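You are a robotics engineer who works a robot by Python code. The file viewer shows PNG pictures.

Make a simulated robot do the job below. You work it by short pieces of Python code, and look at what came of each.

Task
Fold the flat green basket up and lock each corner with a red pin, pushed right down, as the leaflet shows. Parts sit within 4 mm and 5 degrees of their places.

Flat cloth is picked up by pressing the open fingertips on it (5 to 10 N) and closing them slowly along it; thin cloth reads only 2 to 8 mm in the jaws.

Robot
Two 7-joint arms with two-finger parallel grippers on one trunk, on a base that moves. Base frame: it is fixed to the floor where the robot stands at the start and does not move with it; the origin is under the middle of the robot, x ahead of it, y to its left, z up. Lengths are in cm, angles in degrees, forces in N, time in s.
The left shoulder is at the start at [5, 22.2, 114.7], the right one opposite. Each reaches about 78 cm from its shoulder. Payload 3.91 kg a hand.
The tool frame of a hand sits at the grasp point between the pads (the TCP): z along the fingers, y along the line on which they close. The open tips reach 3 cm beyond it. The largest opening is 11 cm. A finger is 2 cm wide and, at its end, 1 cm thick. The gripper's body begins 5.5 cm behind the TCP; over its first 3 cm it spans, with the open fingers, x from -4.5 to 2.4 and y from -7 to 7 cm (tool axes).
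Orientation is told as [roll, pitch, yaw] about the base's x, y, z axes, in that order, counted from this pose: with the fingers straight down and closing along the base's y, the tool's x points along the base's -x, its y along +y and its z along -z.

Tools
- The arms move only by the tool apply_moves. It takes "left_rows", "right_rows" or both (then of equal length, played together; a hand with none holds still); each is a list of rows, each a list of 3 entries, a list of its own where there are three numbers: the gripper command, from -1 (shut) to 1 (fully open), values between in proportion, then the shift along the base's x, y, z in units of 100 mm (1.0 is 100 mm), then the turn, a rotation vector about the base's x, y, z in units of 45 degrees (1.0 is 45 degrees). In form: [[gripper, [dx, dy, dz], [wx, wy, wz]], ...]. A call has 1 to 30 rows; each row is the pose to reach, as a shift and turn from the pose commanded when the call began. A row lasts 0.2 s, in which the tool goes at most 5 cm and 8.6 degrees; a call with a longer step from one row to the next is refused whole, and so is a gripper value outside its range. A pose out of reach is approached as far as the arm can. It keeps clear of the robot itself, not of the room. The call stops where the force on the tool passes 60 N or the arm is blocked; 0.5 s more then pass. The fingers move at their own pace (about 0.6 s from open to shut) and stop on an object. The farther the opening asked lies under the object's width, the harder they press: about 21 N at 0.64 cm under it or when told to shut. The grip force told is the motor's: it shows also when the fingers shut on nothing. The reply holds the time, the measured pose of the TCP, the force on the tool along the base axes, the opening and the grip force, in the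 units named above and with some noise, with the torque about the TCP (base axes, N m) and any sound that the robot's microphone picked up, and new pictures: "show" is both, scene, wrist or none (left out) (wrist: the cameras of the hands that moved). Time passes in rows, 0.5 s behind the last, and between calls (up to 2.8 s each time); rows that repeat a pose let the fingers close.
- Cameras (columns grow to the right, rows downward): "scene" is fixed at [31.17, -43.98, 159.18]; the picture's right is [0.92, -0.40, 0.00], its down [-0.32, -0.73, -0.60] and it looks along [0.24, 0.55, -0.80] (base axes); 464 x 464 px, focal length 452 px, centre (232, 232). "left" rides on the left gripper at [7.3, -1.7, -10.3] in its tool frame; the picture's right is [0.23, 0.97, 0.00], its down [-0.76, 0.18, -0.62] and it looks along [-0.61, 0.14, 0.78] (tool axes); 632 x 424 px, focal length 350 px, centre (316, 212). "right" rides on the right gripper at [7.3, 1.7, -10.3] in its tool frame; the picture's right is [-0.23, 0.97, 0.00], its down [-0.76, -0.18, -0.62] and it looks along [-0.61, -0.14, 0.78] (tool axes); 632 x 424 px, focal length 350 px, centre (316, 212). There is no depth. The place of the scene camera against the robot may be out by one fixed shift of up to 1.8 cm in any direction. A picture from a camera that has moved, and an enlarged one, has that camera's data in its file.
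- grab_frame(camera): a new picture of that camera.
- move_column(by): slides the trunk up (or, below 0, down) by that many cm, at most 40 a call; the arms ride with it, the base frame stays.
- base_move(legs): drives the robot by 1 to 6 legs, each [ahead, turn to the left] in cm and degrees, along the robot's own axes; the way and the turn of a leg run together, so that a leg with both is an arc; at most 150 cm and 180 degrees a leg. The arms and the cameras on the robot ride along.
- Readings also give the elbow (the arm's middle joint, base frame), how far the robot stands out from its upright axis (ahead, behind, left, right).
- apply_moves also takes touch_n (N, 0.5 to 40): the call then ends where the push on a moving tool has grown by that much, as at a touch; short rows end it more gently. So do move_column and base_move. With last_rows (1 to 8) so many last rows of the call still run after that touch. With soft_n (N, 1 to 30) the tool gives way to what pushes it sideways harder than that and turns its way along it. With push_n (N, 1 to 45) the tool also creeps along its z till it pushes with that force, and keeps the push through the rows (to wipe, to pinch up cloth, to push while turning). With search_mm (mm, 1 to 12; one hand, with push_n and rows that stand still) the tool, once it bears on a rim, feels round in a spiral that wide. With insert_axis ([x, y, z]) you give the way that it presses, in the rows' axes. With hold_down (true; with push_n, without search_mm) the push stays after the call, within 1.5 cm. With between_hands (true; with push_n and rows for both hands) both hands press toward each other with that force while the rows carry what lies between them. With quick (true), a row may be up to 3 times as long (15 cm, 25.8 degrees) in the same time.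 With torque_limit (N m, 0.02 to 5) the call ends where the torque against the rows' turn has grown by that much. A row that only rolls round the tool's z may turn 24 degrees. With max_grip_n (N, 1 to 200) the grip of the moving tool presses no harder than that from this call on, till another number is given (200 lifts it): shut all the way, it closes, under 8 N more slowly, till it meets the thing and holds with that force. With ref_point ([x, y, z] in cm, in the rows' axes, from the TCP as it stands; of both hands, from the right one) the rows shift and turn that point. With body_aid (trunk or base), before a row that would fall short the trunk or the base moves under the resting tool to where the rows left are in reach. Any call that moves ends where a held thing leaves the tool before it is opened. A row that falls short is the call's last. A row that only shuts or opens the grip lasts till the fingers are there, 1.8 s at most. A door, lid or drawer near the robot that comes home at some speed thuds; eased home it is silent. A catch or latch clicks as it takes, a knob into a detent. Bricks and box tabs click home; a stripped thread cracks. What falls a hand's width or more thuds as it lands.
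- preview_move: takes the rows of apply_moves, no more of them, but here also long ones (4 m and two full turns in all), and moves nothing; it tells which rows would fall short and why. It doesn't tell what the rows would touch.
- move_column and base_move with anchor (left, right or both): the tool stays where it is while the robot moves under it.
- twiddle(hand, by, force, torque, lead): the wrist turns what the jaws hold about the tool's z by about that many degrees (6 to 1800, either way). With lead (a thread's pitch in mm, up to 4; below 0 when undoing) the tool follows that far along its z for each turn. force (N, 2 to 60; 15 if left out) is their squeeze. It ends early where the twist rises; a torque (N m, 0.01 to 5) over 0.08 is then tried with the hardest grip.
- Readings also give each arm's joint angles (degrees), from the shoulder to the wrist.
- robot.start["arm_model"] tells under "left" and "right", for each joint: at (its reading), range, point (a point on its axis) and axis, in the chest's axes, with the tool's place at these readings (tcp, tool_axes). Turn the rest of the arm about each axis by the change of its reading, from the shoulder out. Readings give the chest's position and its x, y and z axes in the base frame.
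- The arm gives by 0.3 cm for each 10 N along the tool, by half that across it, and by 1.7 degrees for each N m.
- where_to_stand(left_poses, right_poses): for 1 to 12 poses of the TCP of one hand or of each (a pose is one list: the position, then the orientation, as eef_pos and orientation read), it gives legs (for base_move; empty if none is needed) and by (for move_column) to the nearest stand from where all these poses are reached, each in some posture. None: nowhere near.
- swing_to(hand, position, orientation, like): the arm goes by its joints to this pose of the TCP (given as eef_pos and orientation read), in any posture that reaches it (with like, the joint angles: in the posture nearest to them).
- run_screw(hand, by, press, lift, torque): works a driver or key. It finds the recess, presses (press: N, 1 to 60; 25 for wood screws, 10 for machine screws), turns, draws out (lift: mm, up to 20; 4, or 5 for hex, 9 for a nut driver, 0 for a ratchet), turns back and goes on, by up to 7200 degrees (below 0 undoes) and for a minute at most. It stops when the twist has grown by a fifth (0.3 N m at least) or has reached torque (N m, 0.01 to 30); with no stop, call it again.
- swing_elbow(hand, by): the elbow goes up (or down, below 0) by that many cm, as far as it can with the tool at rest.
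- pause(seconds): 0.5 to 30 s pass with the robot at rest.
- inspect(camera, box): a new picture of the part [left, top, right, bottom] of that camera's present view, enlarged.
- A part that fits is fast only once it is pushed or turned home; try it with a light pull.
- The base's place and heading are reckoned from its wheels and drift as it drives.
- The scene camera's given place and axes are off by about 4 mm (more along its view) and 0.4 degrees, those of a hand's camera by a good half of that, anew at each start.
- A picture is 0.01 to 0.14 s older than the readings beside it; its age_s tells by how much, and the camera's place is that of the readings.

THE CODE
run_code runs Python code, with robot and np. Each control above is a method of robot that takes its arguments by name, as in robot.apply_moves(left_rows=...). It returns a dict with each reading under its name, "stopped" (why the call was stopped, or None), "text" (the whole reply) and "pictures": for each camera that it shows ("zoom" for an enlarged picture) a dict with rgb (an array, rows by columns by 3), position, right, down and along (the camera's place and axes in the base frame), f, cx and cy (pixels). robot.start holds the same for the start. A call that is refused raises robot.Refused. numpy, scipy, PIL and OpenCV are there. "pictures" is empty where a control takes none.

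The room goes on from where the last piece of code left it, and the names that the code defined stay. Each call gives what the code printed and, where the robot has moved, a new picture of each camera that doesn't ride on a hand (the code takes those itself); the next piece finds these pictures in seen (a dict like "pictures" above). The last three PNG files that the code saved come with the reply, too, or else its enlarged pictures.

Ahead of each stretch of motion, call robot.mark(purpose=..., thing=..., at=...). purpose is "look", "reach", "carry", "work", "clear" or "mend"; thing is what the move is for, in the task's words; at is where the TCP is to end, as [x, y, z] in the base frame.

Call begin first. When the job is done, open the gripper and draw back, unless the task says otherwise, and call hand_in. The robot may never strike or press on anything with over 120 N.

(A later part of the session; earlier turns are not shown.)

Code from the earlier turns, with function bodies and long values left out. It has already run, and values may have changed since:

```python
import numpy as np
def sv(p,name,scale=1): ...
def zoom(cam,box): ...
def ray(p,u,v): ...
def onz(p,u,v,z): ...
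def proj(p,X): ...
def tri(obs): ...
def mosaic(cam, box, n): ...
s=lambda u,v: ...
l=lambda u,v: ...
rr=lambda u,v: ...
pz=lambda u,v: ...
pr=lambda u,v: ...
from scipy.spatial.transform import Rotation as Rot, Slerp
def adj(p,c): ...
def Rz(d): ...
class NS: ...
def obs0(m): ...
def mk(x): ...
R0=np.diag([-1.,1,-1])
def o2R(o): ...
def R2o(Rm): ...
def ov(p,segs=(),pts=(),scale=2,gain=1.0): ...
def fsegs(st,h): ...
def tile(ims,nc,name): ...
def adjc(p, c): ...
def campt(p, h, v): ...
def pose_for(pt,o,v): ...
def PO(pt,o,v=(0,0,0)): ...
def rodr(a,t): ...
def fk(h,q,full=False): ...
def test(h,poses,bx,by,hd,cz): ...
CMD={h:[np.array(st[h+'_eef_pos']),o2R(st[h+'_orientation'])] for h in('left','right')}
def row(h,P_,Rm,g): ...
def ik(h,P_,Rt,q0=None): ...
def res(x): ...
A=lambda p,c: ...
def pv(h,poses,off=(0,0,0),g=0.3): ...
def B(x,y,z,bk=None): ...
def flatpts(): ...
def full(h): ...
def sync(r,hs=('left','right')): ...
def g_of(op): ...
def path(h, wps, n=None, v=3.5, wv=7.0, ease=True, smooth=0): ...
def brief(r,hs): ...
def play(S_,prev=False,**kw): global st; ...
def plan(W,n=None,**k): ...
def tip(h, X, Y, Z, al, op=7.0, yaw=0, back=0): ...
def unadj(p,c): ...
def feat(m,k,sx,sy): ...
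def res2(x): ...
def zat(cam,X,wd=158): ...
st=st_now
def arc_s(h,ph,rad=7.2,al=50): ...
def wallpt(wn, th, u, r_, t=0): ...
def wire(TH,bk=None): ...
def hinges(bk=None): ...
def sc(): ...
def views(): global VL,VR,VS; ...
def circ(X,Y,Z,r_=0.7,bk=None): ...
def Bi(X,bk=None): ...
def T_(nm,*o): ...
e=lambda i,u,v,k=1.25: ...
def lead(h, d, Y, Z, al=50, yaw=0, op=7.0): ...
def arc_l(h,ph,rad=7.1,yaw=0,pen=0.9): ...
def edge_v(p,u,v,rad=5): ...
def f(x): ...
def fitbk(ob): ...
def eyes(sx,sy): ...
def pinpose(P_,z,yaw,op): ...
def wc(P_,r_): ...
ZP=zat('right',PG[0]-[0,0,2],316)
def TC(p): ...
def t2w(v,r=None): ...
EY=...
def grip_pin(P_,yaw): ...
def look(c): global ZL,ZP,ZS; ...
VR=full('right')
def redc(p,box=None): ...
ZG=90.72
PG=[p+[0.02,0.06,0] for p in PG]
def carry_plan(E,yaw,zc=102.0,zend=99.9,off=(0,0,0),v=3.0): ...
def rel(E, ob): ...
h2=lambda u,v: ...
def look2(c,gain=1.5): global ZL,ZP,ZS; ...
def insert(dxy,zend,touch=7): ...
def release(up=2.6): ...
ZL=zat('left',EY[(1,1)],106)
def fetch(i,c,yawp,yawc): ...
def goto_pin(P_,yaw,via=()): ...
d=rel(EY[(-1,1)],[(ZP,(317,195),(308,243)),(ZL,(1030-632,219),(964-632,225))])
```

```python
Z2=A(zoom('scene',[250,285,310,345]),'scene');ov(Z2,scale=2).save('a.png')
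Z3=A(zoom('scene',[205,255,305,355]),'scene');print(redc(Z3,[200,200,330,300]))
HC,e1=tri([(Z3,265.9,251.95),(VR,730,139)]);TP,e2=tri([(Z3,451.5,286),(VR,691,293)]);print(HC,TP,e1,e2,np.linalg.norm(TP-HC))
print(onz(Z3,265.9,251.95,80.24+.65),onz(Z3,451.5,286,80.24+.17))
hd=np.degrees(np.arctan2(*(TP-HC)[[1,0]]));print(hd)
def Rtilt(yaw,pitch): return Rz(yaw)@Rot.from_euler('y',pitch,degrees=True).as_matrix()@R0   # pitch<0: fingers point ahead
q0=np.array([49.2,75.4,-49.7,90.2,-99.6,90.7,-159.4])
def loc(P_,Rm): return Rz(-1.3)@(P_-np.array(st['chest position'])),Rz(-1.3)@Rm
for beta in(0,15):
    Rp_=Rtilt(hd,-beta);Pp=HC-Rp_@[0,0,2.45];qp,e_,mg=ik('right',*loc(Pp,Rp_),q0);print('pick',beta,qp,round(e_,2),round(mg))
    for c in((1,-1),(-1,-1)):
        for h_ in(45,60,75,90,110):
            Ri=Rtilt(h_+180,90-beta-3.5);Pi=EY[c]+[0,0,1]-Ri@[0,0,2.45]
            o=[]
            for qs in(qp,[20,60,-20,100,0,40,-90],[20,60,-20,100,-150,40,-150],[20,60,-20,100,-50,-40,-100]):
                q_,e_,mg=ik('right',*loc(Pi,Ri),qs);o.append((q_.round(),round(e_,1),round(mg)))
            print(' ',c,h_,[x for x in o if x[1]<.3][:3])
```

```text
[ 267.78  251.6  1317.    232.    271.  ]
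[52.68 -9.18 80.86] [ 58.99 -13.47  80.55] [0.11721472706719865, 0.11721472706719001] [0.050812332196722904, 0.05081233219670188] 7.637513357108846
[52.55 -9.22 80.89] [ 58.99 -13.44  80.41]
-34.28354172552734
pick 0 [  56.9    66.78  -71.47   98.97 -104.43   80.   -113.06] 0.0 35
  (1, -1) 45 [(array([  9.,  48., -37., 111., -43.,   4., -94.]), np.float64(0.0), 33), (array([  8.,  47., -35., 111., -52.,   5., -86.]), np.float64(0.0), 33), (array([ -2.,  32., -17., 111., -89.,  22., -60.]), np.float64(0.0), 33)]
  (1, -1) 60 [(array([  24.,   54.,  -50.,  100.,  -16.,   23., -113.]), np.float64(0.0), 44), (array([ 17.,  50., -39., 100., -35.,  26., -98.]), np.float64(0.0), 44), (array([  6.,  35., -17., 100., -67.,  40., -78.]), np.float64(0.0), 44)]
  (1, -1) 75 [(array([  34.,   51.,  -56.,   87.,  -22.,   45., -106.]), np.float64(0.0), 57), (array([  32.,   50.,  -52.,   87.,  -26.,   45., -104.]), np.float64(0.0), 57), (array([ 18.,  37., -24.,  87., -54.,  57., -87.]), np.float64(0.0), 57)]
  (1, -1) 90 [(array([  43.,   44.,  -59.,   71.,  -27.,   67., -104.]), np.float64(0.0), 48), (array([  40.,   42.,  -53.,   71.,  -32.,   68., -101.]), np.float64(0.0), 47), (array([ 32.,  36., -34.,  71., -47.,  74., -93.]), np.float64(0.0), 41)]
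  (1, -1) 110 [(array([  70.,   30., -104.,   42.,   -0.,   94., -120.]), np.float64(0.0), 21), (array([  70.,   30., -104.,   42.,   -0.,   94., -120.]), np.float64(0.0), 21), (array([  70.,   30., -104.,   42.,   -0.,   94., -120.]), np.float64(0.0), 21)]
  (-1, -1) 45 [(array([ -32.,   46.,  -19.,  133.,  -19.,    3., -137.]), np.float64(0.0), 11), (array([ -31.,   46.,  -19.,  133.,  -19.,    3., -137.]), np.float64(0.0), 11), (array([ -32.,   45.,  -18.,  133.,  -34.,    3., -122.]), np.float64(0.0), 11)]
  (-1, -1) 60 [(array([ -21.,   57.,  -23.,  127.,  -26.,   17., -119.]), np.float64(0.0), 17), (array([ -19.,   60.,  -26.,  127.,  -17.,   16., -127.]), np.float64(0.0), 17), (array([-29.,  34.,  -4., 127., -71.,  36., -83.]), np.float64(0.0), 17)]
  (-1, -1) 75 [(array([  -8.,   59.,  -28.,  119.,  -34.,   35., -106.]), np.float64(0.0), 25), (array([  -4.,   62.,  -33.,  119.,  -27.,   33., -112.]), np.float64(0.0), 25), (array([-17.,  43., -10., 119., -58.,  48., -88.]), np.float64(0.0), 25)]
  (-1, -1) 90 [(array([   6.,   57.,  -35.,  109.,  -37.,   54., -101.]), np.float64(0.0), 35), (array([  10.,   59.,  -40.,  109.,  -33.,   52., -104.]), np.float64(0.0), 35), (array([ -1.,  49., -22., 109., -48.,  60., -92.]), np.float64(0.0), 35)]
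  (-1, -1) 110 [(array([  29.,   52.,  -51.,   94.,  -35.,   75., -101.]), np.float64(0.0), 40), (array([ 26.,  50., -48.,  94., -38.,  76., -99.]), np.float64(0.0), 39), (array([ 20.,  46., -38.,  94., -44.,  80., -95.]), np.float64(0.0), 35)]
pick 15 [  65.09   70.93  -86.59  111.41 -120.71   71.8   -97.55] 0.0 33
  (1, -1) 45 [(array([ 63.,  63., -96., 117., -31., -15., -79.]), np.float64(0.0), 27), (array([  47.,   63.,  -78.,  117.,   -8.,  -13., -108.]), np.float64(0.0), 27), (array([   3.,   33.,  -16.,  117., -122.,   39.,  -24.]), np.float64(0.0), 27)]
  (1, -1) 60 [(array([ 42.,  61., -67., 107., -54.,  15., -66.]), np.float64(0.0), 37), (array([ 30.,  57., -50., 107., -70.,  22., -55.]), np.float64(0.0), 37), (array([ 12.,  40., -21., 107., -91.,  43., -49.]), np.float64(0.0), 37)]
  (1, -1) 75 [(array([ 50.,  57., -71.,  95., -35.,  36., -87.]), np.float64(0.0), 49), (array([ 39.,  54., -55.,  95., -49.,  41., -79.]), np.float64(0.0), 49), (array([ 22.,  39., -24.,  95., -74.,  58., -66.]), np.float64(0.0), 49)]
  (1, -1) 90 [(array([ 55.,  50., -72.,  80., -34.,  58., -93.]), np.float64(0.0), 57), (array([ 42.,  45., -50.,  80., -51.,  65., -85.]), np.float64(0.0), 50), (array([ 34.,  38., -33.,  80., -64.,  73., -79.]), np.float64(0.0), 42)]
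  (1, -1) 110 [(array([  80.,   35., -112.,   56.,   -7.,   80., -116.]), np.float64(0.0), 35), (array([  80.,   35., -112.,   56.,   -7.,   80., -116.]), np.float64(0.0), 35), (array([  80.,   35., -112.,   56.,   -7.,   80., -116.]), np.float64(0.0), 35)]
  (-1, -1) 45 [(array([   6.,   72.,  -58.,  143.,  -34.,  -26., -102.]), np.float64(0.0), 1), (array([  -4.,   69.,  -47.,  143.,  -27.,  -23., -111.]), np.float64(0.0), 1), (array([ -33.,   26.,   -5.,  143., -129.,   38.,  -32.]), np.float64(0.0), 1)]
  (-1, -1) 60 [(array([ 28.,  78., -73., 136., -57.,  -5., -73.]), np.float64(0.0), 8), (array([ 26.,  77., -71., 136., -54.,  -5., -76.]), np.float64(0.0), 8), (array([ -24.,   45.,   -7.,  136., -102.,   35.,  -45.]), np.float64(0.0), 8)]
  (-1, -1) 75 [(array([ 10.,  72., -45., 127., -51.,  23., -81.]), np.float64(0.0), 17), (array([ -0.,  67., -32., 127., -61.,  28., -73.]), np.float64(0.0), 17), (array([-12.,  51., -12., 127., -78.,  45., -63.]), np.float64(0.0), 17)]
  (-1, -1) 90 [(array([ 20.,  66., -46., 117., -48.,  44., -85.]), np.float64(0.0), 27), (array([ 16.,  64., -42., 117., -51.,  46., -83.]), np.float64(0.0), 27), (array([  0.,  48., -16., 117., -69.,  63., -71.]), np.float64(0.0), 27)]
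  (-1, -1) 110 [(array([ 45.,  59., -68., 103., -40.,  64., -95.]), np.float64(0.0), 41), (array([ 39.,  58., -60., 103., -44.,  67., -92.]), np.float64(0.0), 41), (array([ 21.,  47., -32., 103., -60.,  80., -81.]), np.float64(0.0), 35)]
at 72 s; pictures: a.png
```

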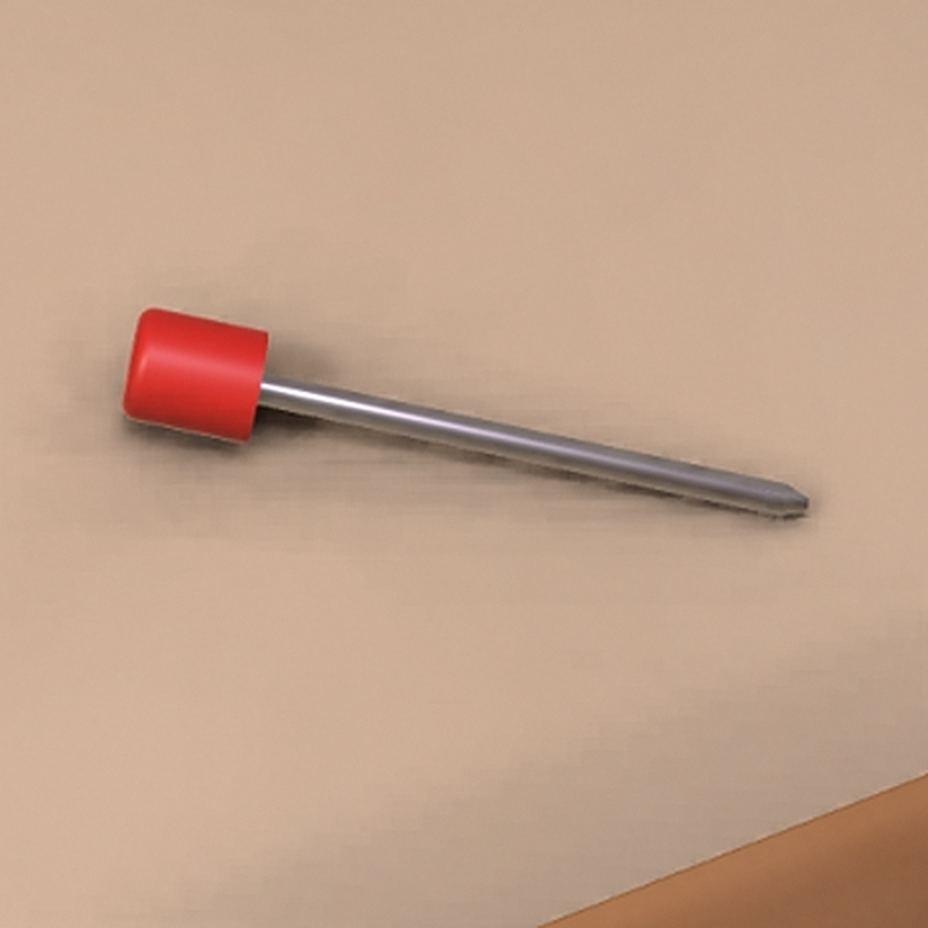

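```python
fetch(3,(-1,-1),-22,-8)
```

```text
25
every row is in reach
t 78.1 stopped: None ["right joints allow a turn about the tool's z of: [320.0, -10.0]"]
right [61.22, -20.53, 90.66] [-0.1, 0.2, -22.0] err [-0.03  0.01 -0.06] F [-0.8, -0.3, 0.0] M [0.02, -0.01, 0.02] op 1.25 21.0 q [80.8, 60.2, -85.2, 63.3, -92.7, 85.3, -153.6]
[  294.68   309.97 17395.     216.     403.  ]
every row is in reach
t 82.8 stopped: None ["right joints allow a turn about the tool's z of: [260.0, -90.0]"]
right [43.34, 16.21, 99.83] [-0.1, 0.0, -7.9] err [ 0.09  0.04 -0.07] F [-0.4, 0.4, 0.3] M [0.0, 0.01, 0.0] op 1.25 20.2 q [91.9, 37.6, -82.8, 124.7, -84.0, 96.1, -83.2]
[  295.95   310.48 16838.     217.     403.  ]
at 83 s; pictures: scene, b.png
```

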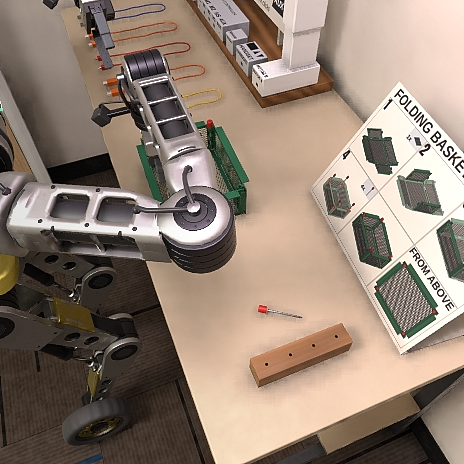

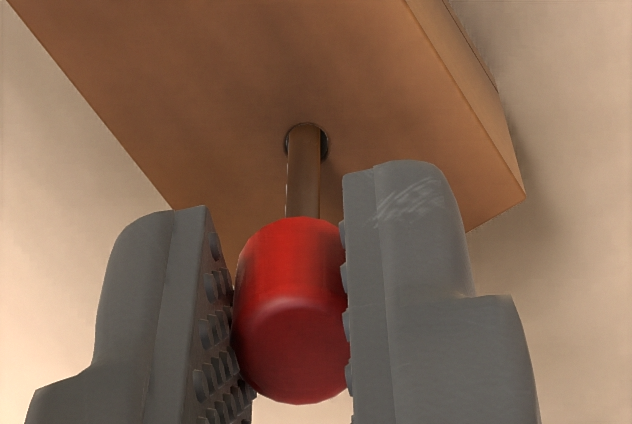

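```python
look2((-1,-1))
```

```text
at 83 s; pictures: a.png
```

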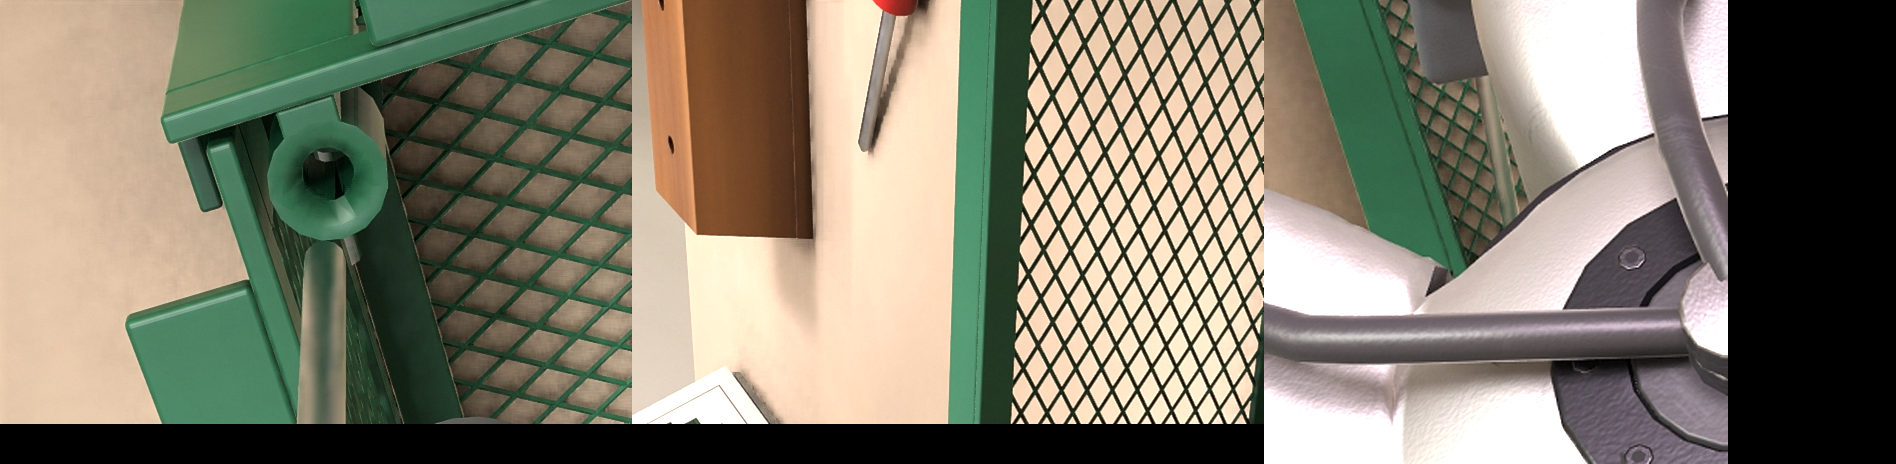

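```python
E=EY[(-1,-1)];d=onz(ZP,325,243,E[2]+1.1)-onz(ZP,328,180,E[2]);print(d)
if np.abs(d[:2]).max()<0.4:
    r=insert(-d[:2]*0.9,91.95)
    if not r['stopped']: release()
look2((-1,-1))
```

```text
[ 0.22 -0.12  1.1 ]
t 87.2 stopped: None ["right joints allow a turn about the tool's z of: [260.0, -90.0]"]
right [43.13, 16.17, 91.93] [-0.1, 0.0, -7.9] err [ 0.08 -0.11 -0.02] F [-0.5, 0.1, -0.6] M [-0.01, -0.02, 0.0] op 1.25 20.9 q [83.4, 37.9, -91.3, 125.3, -97.3, 88.8, -83.2]
t 88.7 stopped: None ["right joints allow a turn about the tool's z of: [250.0, -90.0]"]
right [43.06, 16.24, 94.58] [-0.1, 0.0, -7.9] err [ 0.01 -0.04  0.03] F [0.9, 0.8, 1.3] M [0.02, 0.01, -0.01] op 2.98 0.1 q [86.2, 37.9, -88.5, 125.8, -92.9, 91.1, -83.0]
at 89 s; pictures: scene, a.png
```

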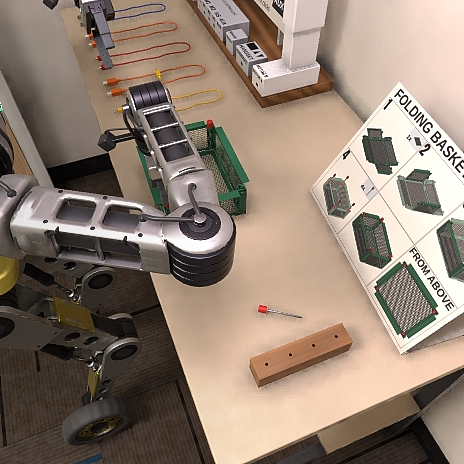

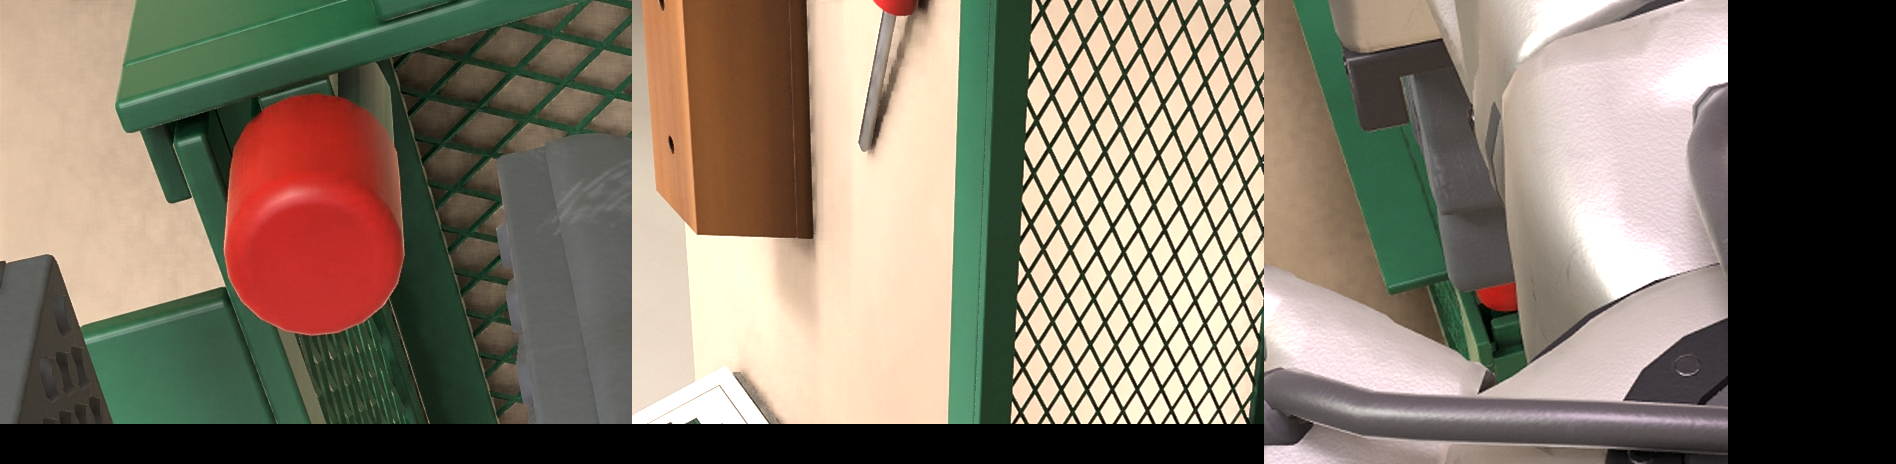

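```python
HC=onz(Z3,267.8,251.6,80.24+.68);TP=onz(Z2,404,251.5,80.24+.17);u_=(TP-HC);u_[2]=0;u_/=np.linalg.norm(u_);hd=np.degrees(np.arctan2(u_[1],u_[0]));print(HC,TP,hd)
G=HC-0.2*u_;P0,R0_=CMD['right']
S_={'right':path('right',[(P0+[1,-5,1.0],R0_,g_of(3.4)),pinpose(G+[-1,3,0],91,hd,3.4),pinpose(G,86.0,hd,3.4)],v=3.6,smooth=0.7)}
if play(S_,prev=True):
    robot.mark(purpose='mend',thing='fallen red pin',at=S_['right'][-1][0].tolist());play(S_)
```

```text
[52.62 -9.25 80.92] [ 58.88 -13.6   80.41] -34.79803220788546
every row is in reach
t 91.2 stopped: None ["right joints allow a turn about the tool's z of: [280.0, -60.0]"]
right [52.59, -9.31, 85.97] [0.1, 0.3, -34.7] err [ 0.13 -0.18 -0.03] F [0.2, -0.2, 0.0] M [-0.02, -0.01, -0.01] op 3.37 0.1 q [77.1, 69.3, -92.2, 100.9, -97.0, 76.9, -111.7]
at 91 s; pictures: scene
```

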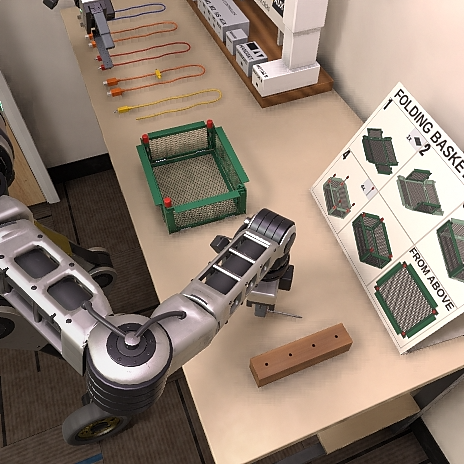

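```python
ZP=A(zoom('right',[160,40,476,252]),'right');ov(ZP,[[HC,TP]],[HC],gain=1.2).save('a.png');rc=redc(ZP);print(rc)
print('tool',onz(TC(ZP),rc[0],rc[1],86-80.92),'world',onz(ZP,rc[0],rc[1],80.92),tri([(ZP,rc[0],rc[1]),(Z3,267.8,251.6)]))
```

```text
[ 316.17  196.65 4533.    153.    239.  ]
tool [-0.14  0.16  5.08] world [52.85 -9.28 80.92] (array([52.71, -9.26, 80.98]), [0.10530579098524633, 0.1053057909852403])
at 91 s; pictures: a.png
```

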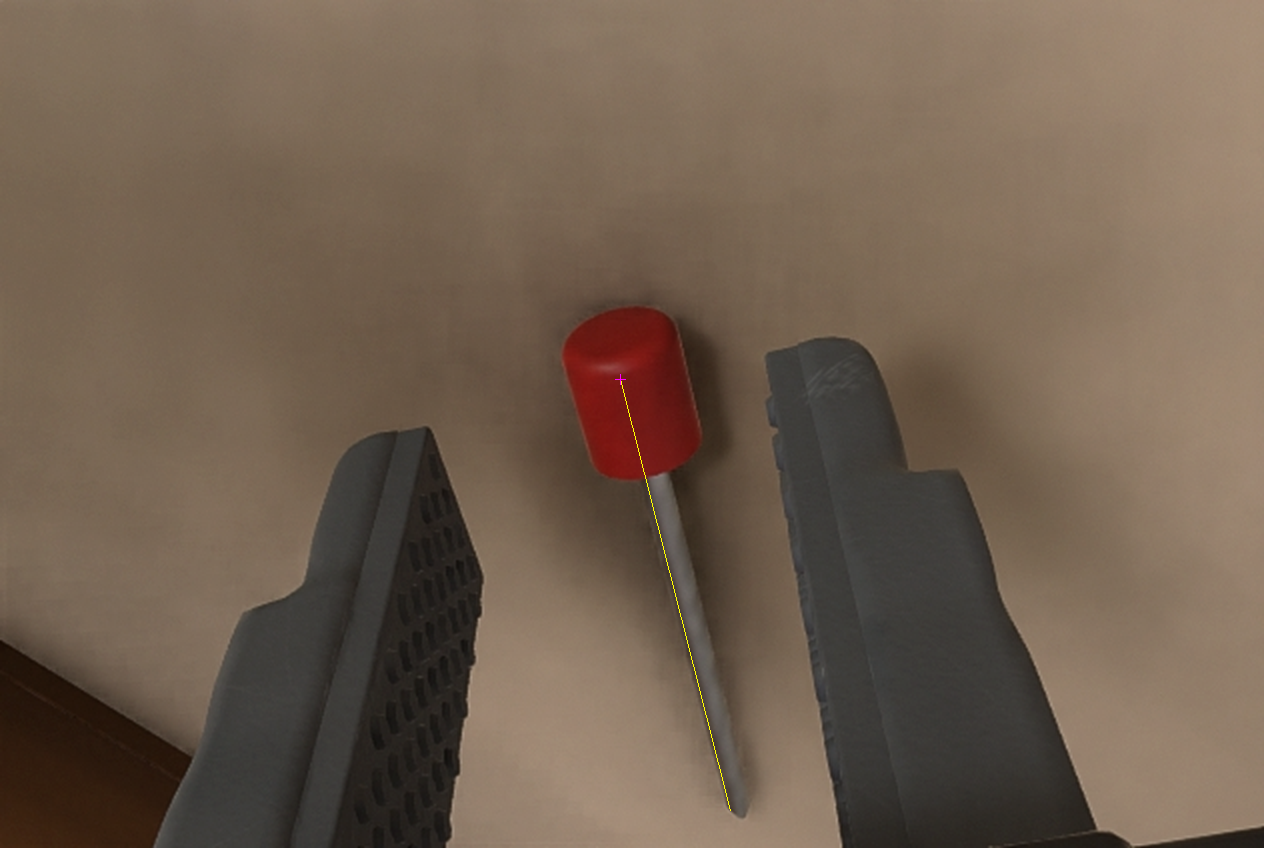

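```python
P0,R0_=CMD['right'];Pe=P0+R0_@np.array([0.05,0.13,0]);Pe[2]=83.32
robot.mark(purpose='mend',thing='fallen red pin',at=Pe.tolist())
r=play({'right':path('right',[(Pe,R0_,g_of(2.8))],v=0.5)},touch_n=3.5)
P0,R0_=CMD['right']
if r['stopped']: P0=P0+[0,0,0.08]
r=play({'right':[(P0,R0_,-1.0)]})
H0=zoom('right',[230,90,440,290]);print(redc(H0))
if 1.1<r['right_opening']<1.5:
    play({'right':[(P0+[0,0,d],R0_,-1.0) for d in(0.2,0.6,1.2,1.7,2.0)]})
H1=zoom('right',[230,90,440,290]);print(redc(H1))
tile([ov(H0,scale=1.2,gain=1.4),ov(H1,scale=1.2,gain=1.4)],2,'a.png')
ZS=A(zoom('scene',[250,285,310,345]),'scene');ov(ZS,scale=2).save('b.png')
```

```text
t 93.1 stopped: None ["right joints allow a turn about the tool's z of: [280.0, -60.0]"]
right [52.52, -9.01, 83.41] [0.2, -0.2, -35.1] err [ 0.03 -0.01  0.09] F [-0.3, -0.9, 0.1] M [0.02, 0.02, 0.0] op 2.78 0.0 q [74.1, 68.1, -93.3, 99.6, -99.3, 73.1, -110.5]
t 93.7 stopped: None ["right joints allow a turn about the tool's z of: [280.0, -60.0]"]
right [52.51, -8.99, 83.37] [0.2, -0.2, -35.1] err [0.02 0.01 0.05] F [-0.1, 1.1, -0.4] M [-0.01, -0.02, -0.01] op 1.27 21.0 q [74.0, 68.0, -93.3, 99.6, -99.4, 73.1, -110.5]
[ 275.    166.74 4045.    120.    222.  ]
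t 95.0 stopped: None ["right joints allow a turn about the tool's z of: [280.0, -60.0]"]
right [52.51, -8.96, 85.41] [0.2, -0.2, -35.1] err [0.02 0.04 0.09] F [-0.1, 0.6, 0.2] M [-0.02, -0.02, 0.06] op 1.27 21.0 q [75.9, 69.1, -92.0, 101.2, -98.2, 76.0, -110.4]
[ 274.46  167.18 4278.    120.    222.  ]
at 95 s; pictures: scene, a.png, b.png
```

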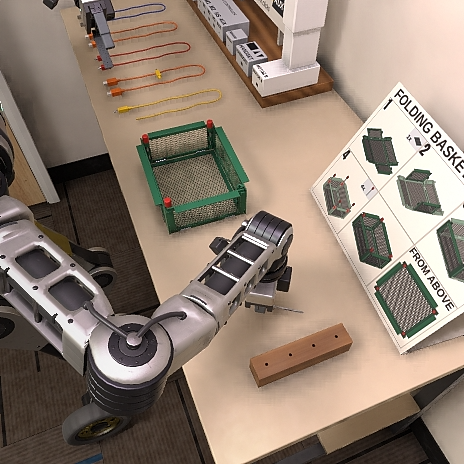

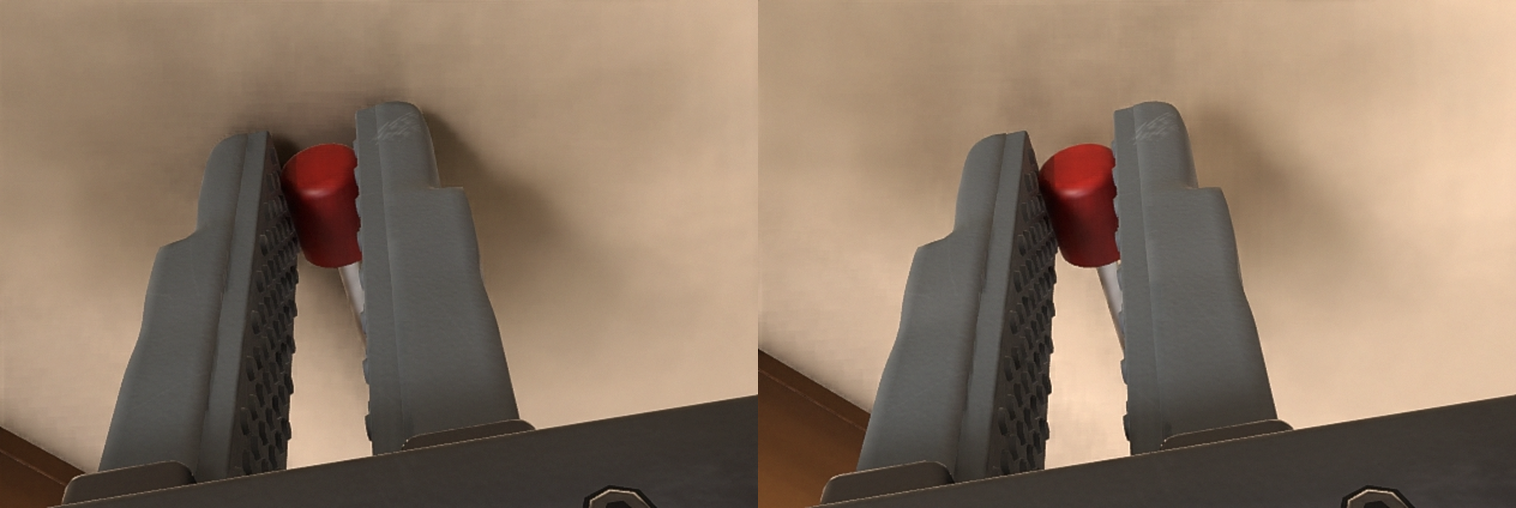

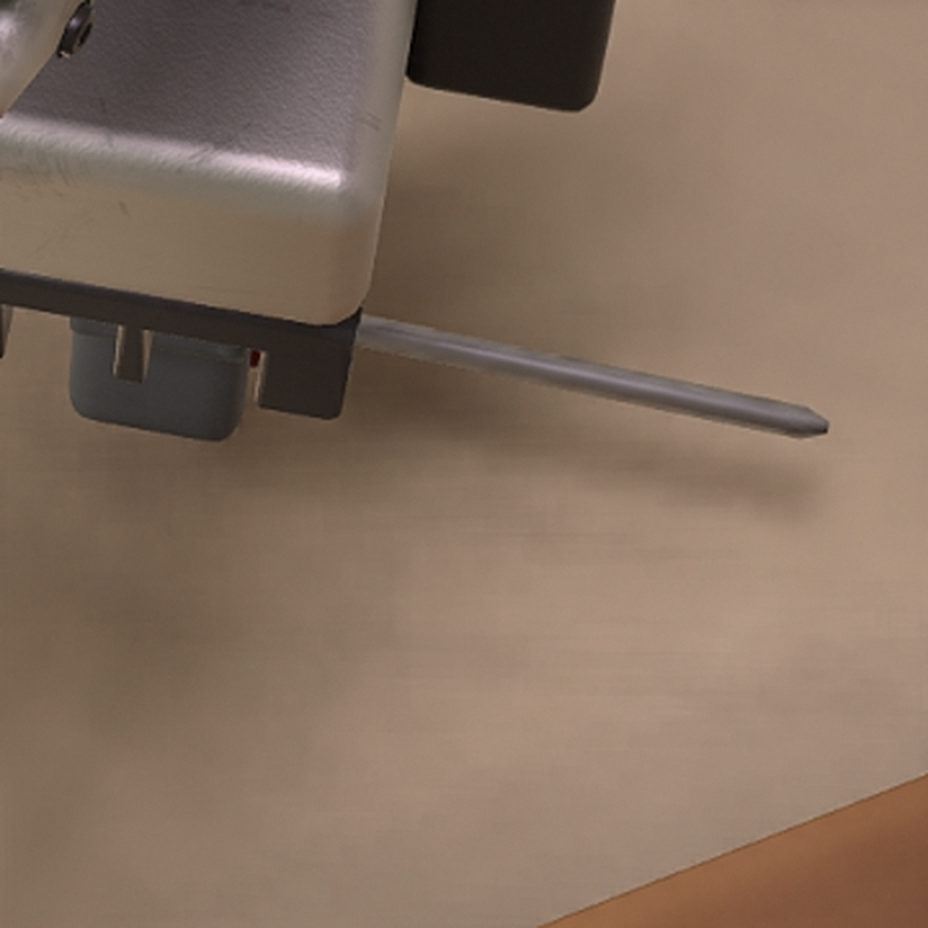

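```python
print(redc(zoom('right',[230,90,440,290])))
hc=np.array([-0.2,0,2.43]);tp=np.array([-7.85,0,2.93]);E=EY[(1,-1)]
P0,R0_=CMD['right'];R1_=Rtilt(78+180,86.3);print(R1_@(tp-hc))
sl=Slerp([0,1],Rot.from_matrix([R0_,R1_]))
def hp(X,f): Rm=sl(f).as_matrix();return (np.array(X)-Rm@hc,Rm,-1.0)
wp=[hp([53,-8,87],0.15),hp([54.5,-3,94],0.6),hp([57,7,99],0.97),hp([E[0],E[1]-1,98.6],1),hp(E+[0,0,8.9],1)]
S_={'right':path('right',wp,28,v=2.5,wv=6,smooth=1.0)}
for P_,Rm,g in S_['right'][::3]:
    print(P_+Rm@tp, 'body low',round(min((P_+Rm@np.array([x,y,z]))[2] for x in(-4.5,2.4) for y in(-7,7) for z in(-5.5,-12)),1),'wrist',P_-19*Rm[:,2])
if play(S_,prev=True):
    robot.mark(purpose='mend',thing='fallen red pin',at=S_['right'][-1][0].tolist());play(S_)
    print(redc(zoom('right',[230,90,440,290])))
```

```text
[ 274.89  165.33 3938.    120.    222.  ]
[ 0.    0.01 -7.67]
[ 58.88 -13.42  82.82] body low 91.2 wrist [ 52.85  -9.61 104.99]
[ 58.65 -13.11  84.21] body low 92.4 wrist [ 53.92 -11.64 106.97]
[ 58.28 -12.24  85.23] body low 93.1 wrist [ 54.99 -14.03 108.22]
[ 57.76 -10.52  85.96] body low 93.2 wrist [ 55.82 -16.7  108.33]
[57.16 -8.04 87.13] body low 93.6 wrist [ 55.95 -19.25 107.51]
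[56.86 -3.27 88.5 ] body low 94.0 wrist [ 55.35 -19.08 105.54]
[56.93  2.56 90.01] body low 94.6 wrist [ 54.21 -16.5  103.13]
[57.33  7.67 91.19] body low 95.2 wrist [ 53.25 -12.97 101.18]
[58.13 11.96 91.02] body low 94.9 wrist [ 53.8   -8.86 100.5 ]
[58.53 15.08 89.95] body low 93.8 wrist [54.09 -5.84 99.2 ]
every row is in reach
t 101.0 stopped: None ["right joints allow a turn about the tool's z of: [310.0, -100.0]"]
right [57.91, 12.67, 97.99] [2.2, 86.3, -99.7] err [-0.12 -0.04  0.01] F [0.2, 0.4, 0.2] M [-0.02, 0.01, 0.03] op 1.27 21.4 q [58.4, 60.0, -77.0, 94.9, -7.7, 42.3, -105.7]
[ 213.46  115.56 7975.      0.    223.  ]
at 101 s; pictures: scene, 369_zoom.png, 372_zoom.png
```

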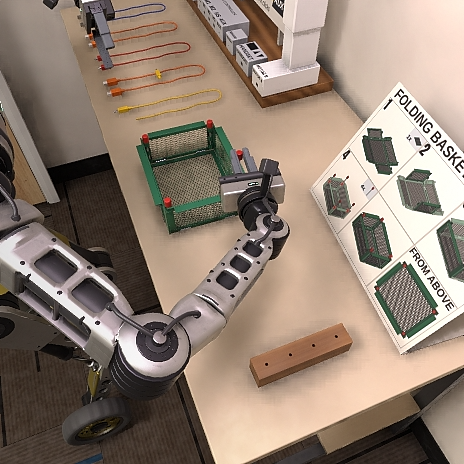

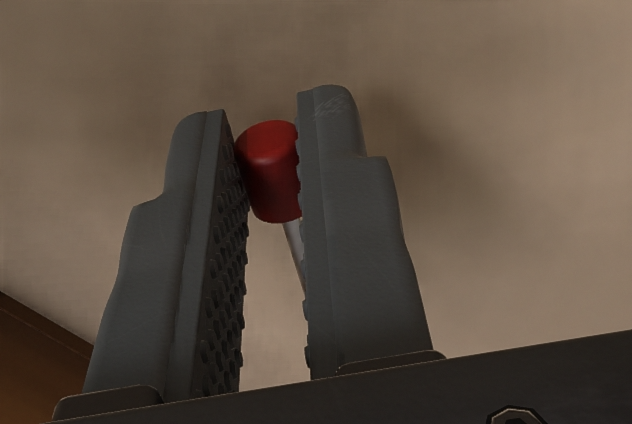

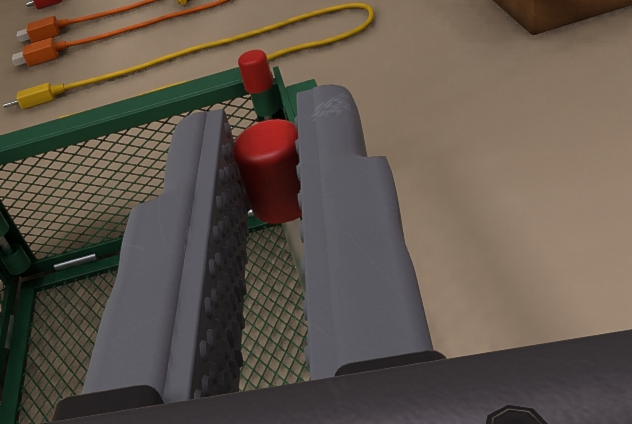

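```python
E=EY[(1,-1)];ZP=A(zoom('right',[200,120,480,308]),'right');ZL=zat('left',E+[0,0,2],150);ZS=zat('scene',E+[0,0,3],64)
sg=[[E+[0,0,-6],E+[0,0,10]]]
ov(ZP,sg,scale=1.5,gain=1.3).save('a.png');ov(ZL,sg,gain=1.3).save('b.png');ov(ZS,sg,gain=1.3).save('c.png')
```

```text
at 101 s; pictures: a.png, b.png, c.png
```

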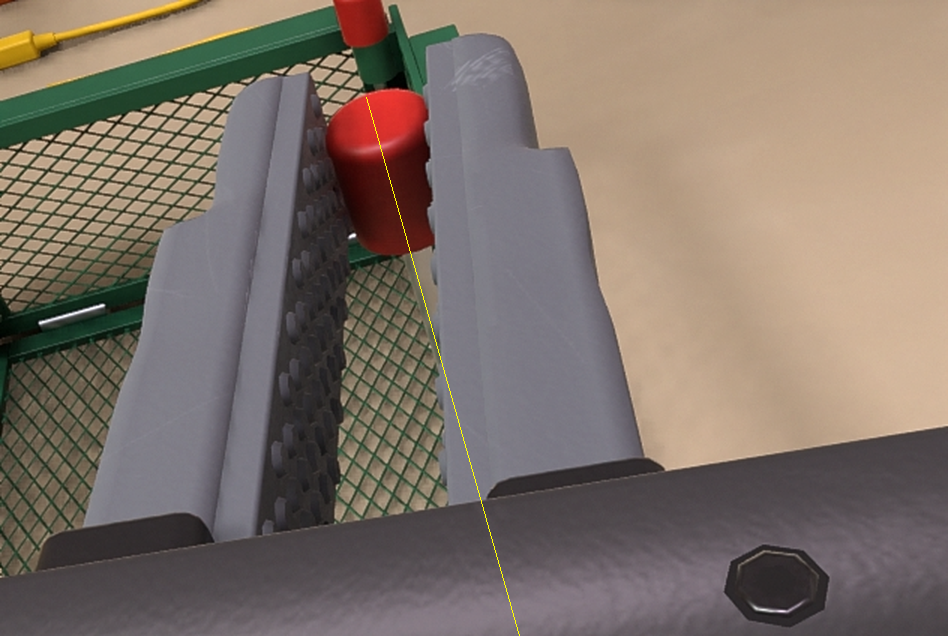

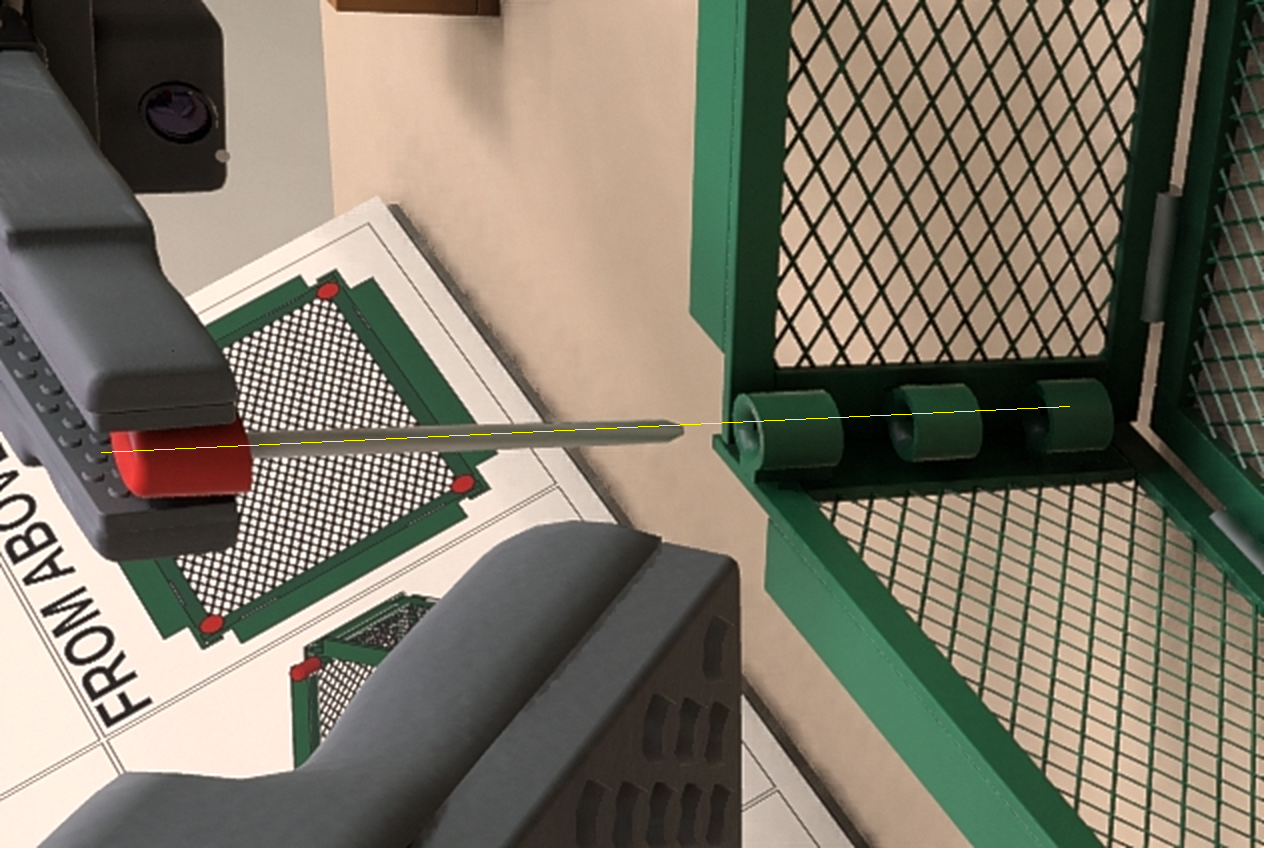

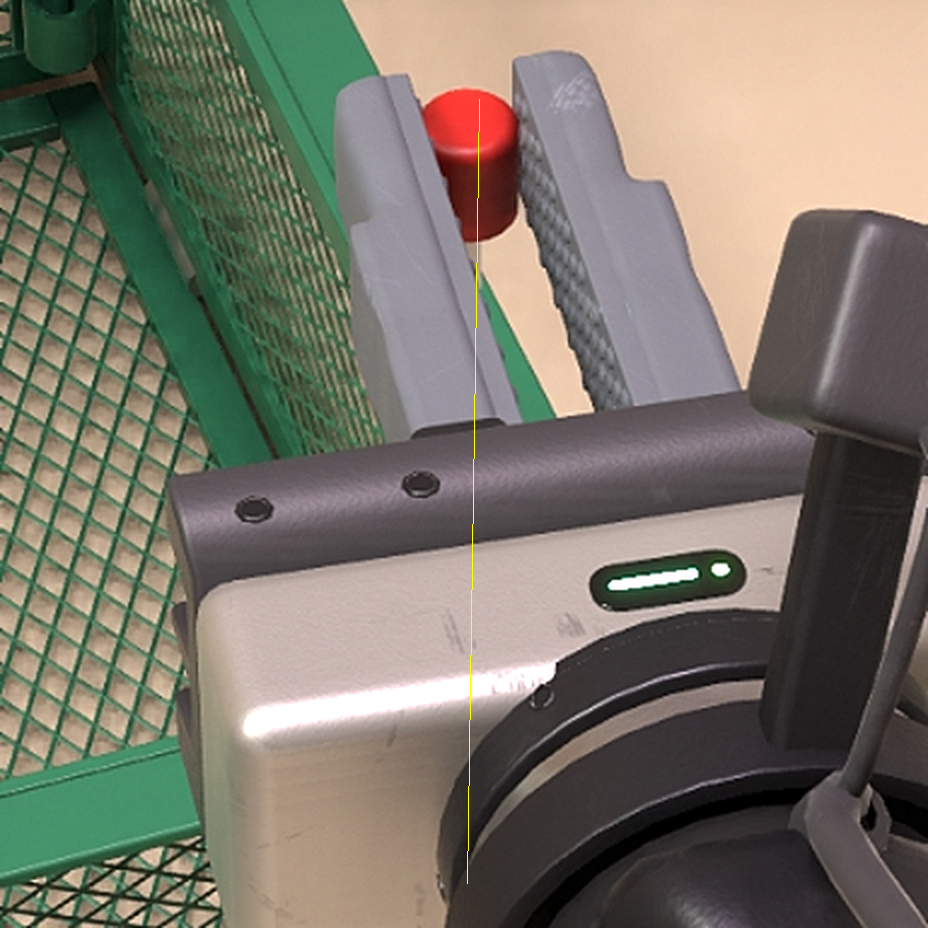

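```python
r=insert([0.09,-0.04],CMD['right'][0][2]-7.85,touch=4)
ZL=zat('left',E+[0,0,0],150);ov(ZL,gain=1.4).save('b.png')
```

```text
t 105.5 stopped: None ["right joints allow a turn about the tool's z of: [320.0, -90.0]"]
right [58.19, 12.57, 90.13] [2.6, 86.2, -99.3] err [ 0.07 -0.1   0.  ] F [0.0, -0.2, -0.6] M [-0.03, 0.02, -0.03] op 1.27 21.0 q [50.2, 53.8, -77.2, 84.3, -5.7, 46.9, -116.6]
at 106 s; pictures: scene, b.png
```

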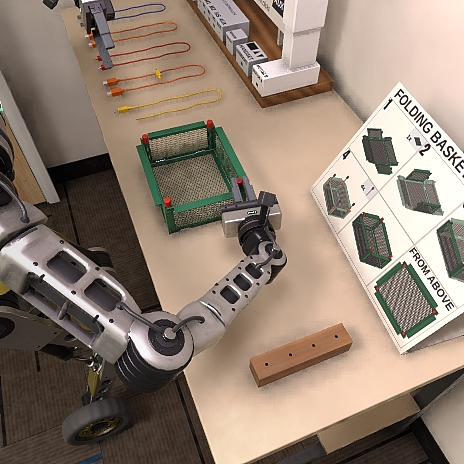

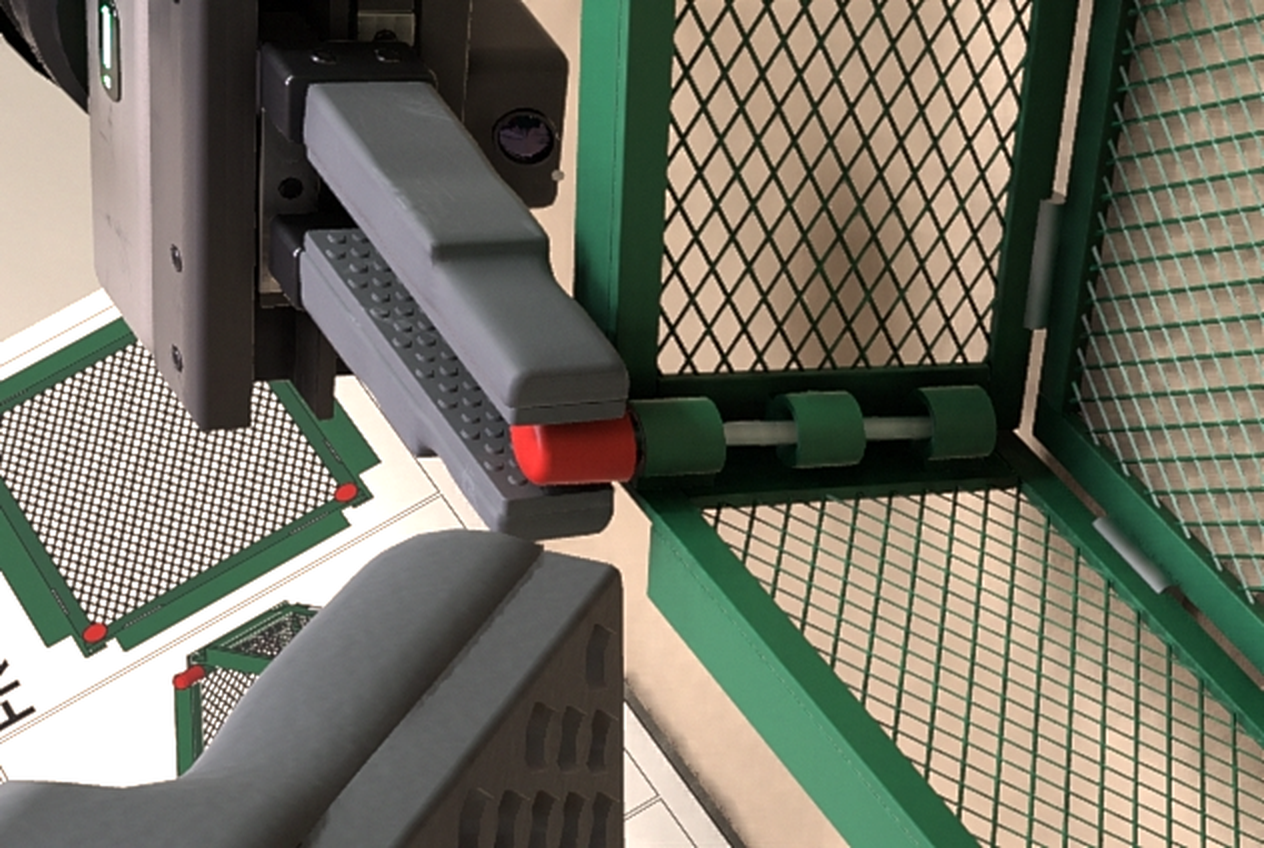

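```python
P0,R0_=CMD['right']
robot.mark(purpose='clear',thing='red pin',at=P0.tolist())
play({'right':[(P0,R0_,g_of(3.5))]})
ZL=zat('left',E+[0,0,-2],106);ov(ZL,gain=1.6).save('b.png')
```

```text
t 106.1 stopped: None ["right joints allow a turn about the tool's z of: [320.0, -90.0]"]
right [58.2, 12.58, 90.12] [2.6, 86.2, -99.3] err [ 0.08 -0.09 -0.01] F [0.1, 1.1, -0.5] M [-0.01, 0.0, -0.02] op 3.47 0.1 q [50.2, 53.8, -77.2, 84.3, -5.7, 46.9, -116.6]
at 106 s; pictures: scene, b.png
```

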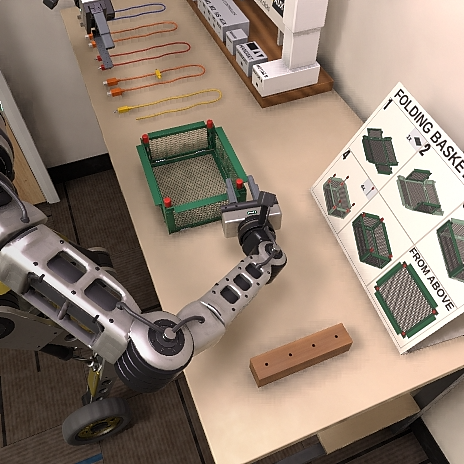

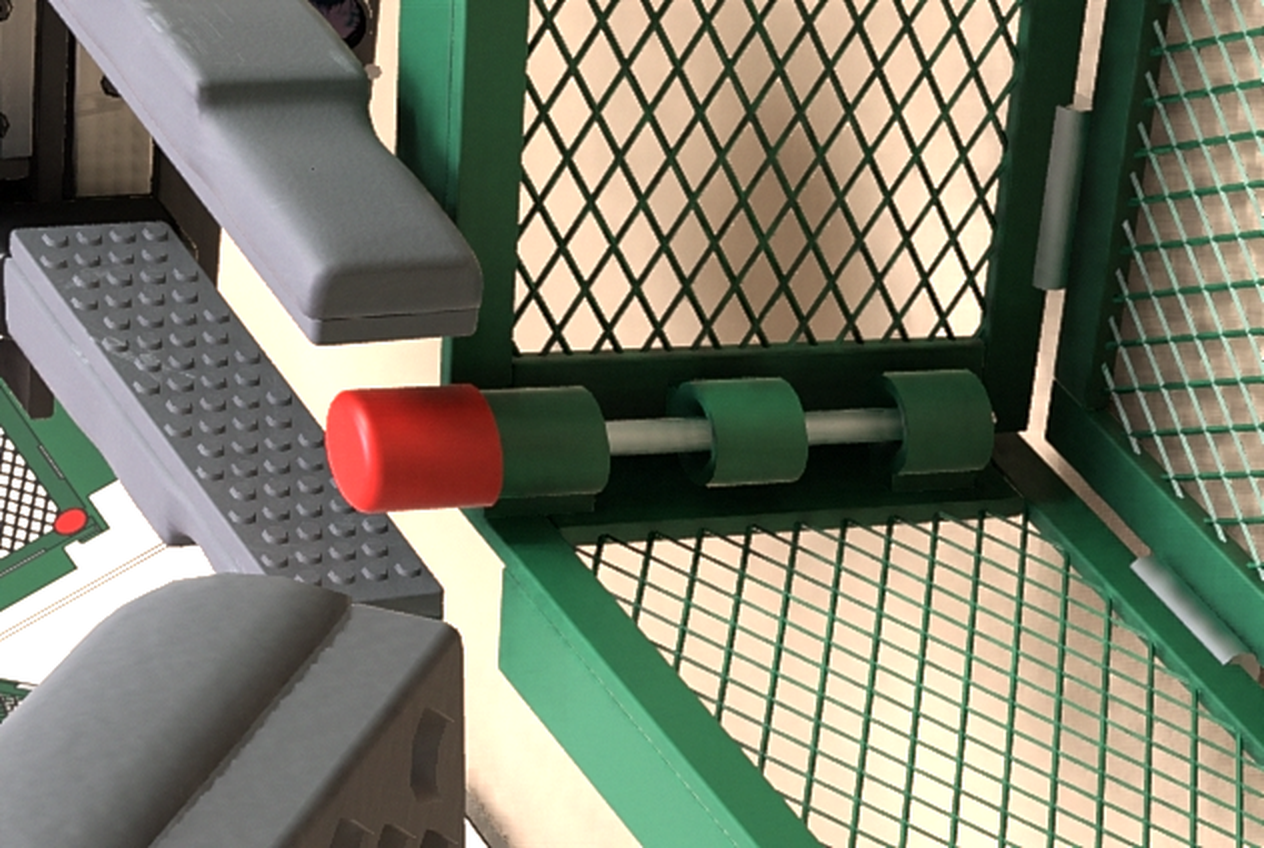

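```python
P0,R0_=CMD['right']
S_={'right':path('right',[(P0-3*R0_[:,2]+[0,0,1.5],R0_,g_of(3.5)),(P0-17*R0_[:,2]+[0,0,5],R0_,1.0)],v=2.5,smooth=0.4)}
if play(S_,prev=True):
    robot.mark(purpose='clear',thing='green basket',at=S_['right'][-1][0].tolist());play(S_)
VS=sc();sv(VS,'a.png')
ims=[]
for c in((-1,1),(1,1),(-1,-1),(1,-1)):
    p=zat('scene',EY[c]-[0,0,2.5],50);ims.append(ov(p,scale=1.4,gain=1.5));rc=redc(p)
    print(c,'head centre px error (cm)',(rc[:2]-proj(p,EY[c]+[0,0,0.78]))*np.linalg.norm(EY[c]-p['position'])/p['f'])
tile(ims,2,'b.png')
ov(A(mosaic('right',[0,0,632,212],(316,212)),'right'),scale=1.3,gain=1.3).save('c.png')
```

```text
every row is in reach
t 108.5 stopped: None ["right joints allow a turn about the tool's z of: [300.0, -60.0]"]
right [54.57, -4.05, 96.19] [-1.4, 86.3, -103.4] err [-0.02 -0.13 -0.03] F [-1.1, -0.3, 0.2] M [-0.02, -0.01, -0.01] op 11.01 0.1 q [48.9, 74.3, -71.3, 81.4, -3.3, 70.1, -112.4]
(-1, 1) head centre px error (cm) [-0.12  0.1 ]
(1, 1) head centre px error (cm) [-0.11  0.05]
(-1, -1) head centre px error (cm) [-0.12  0.06]
(1, -1) head centre px error (cm) [-0.02  0.01]
at 109 s; pictures: scene, a.png, b.png, c.png
```

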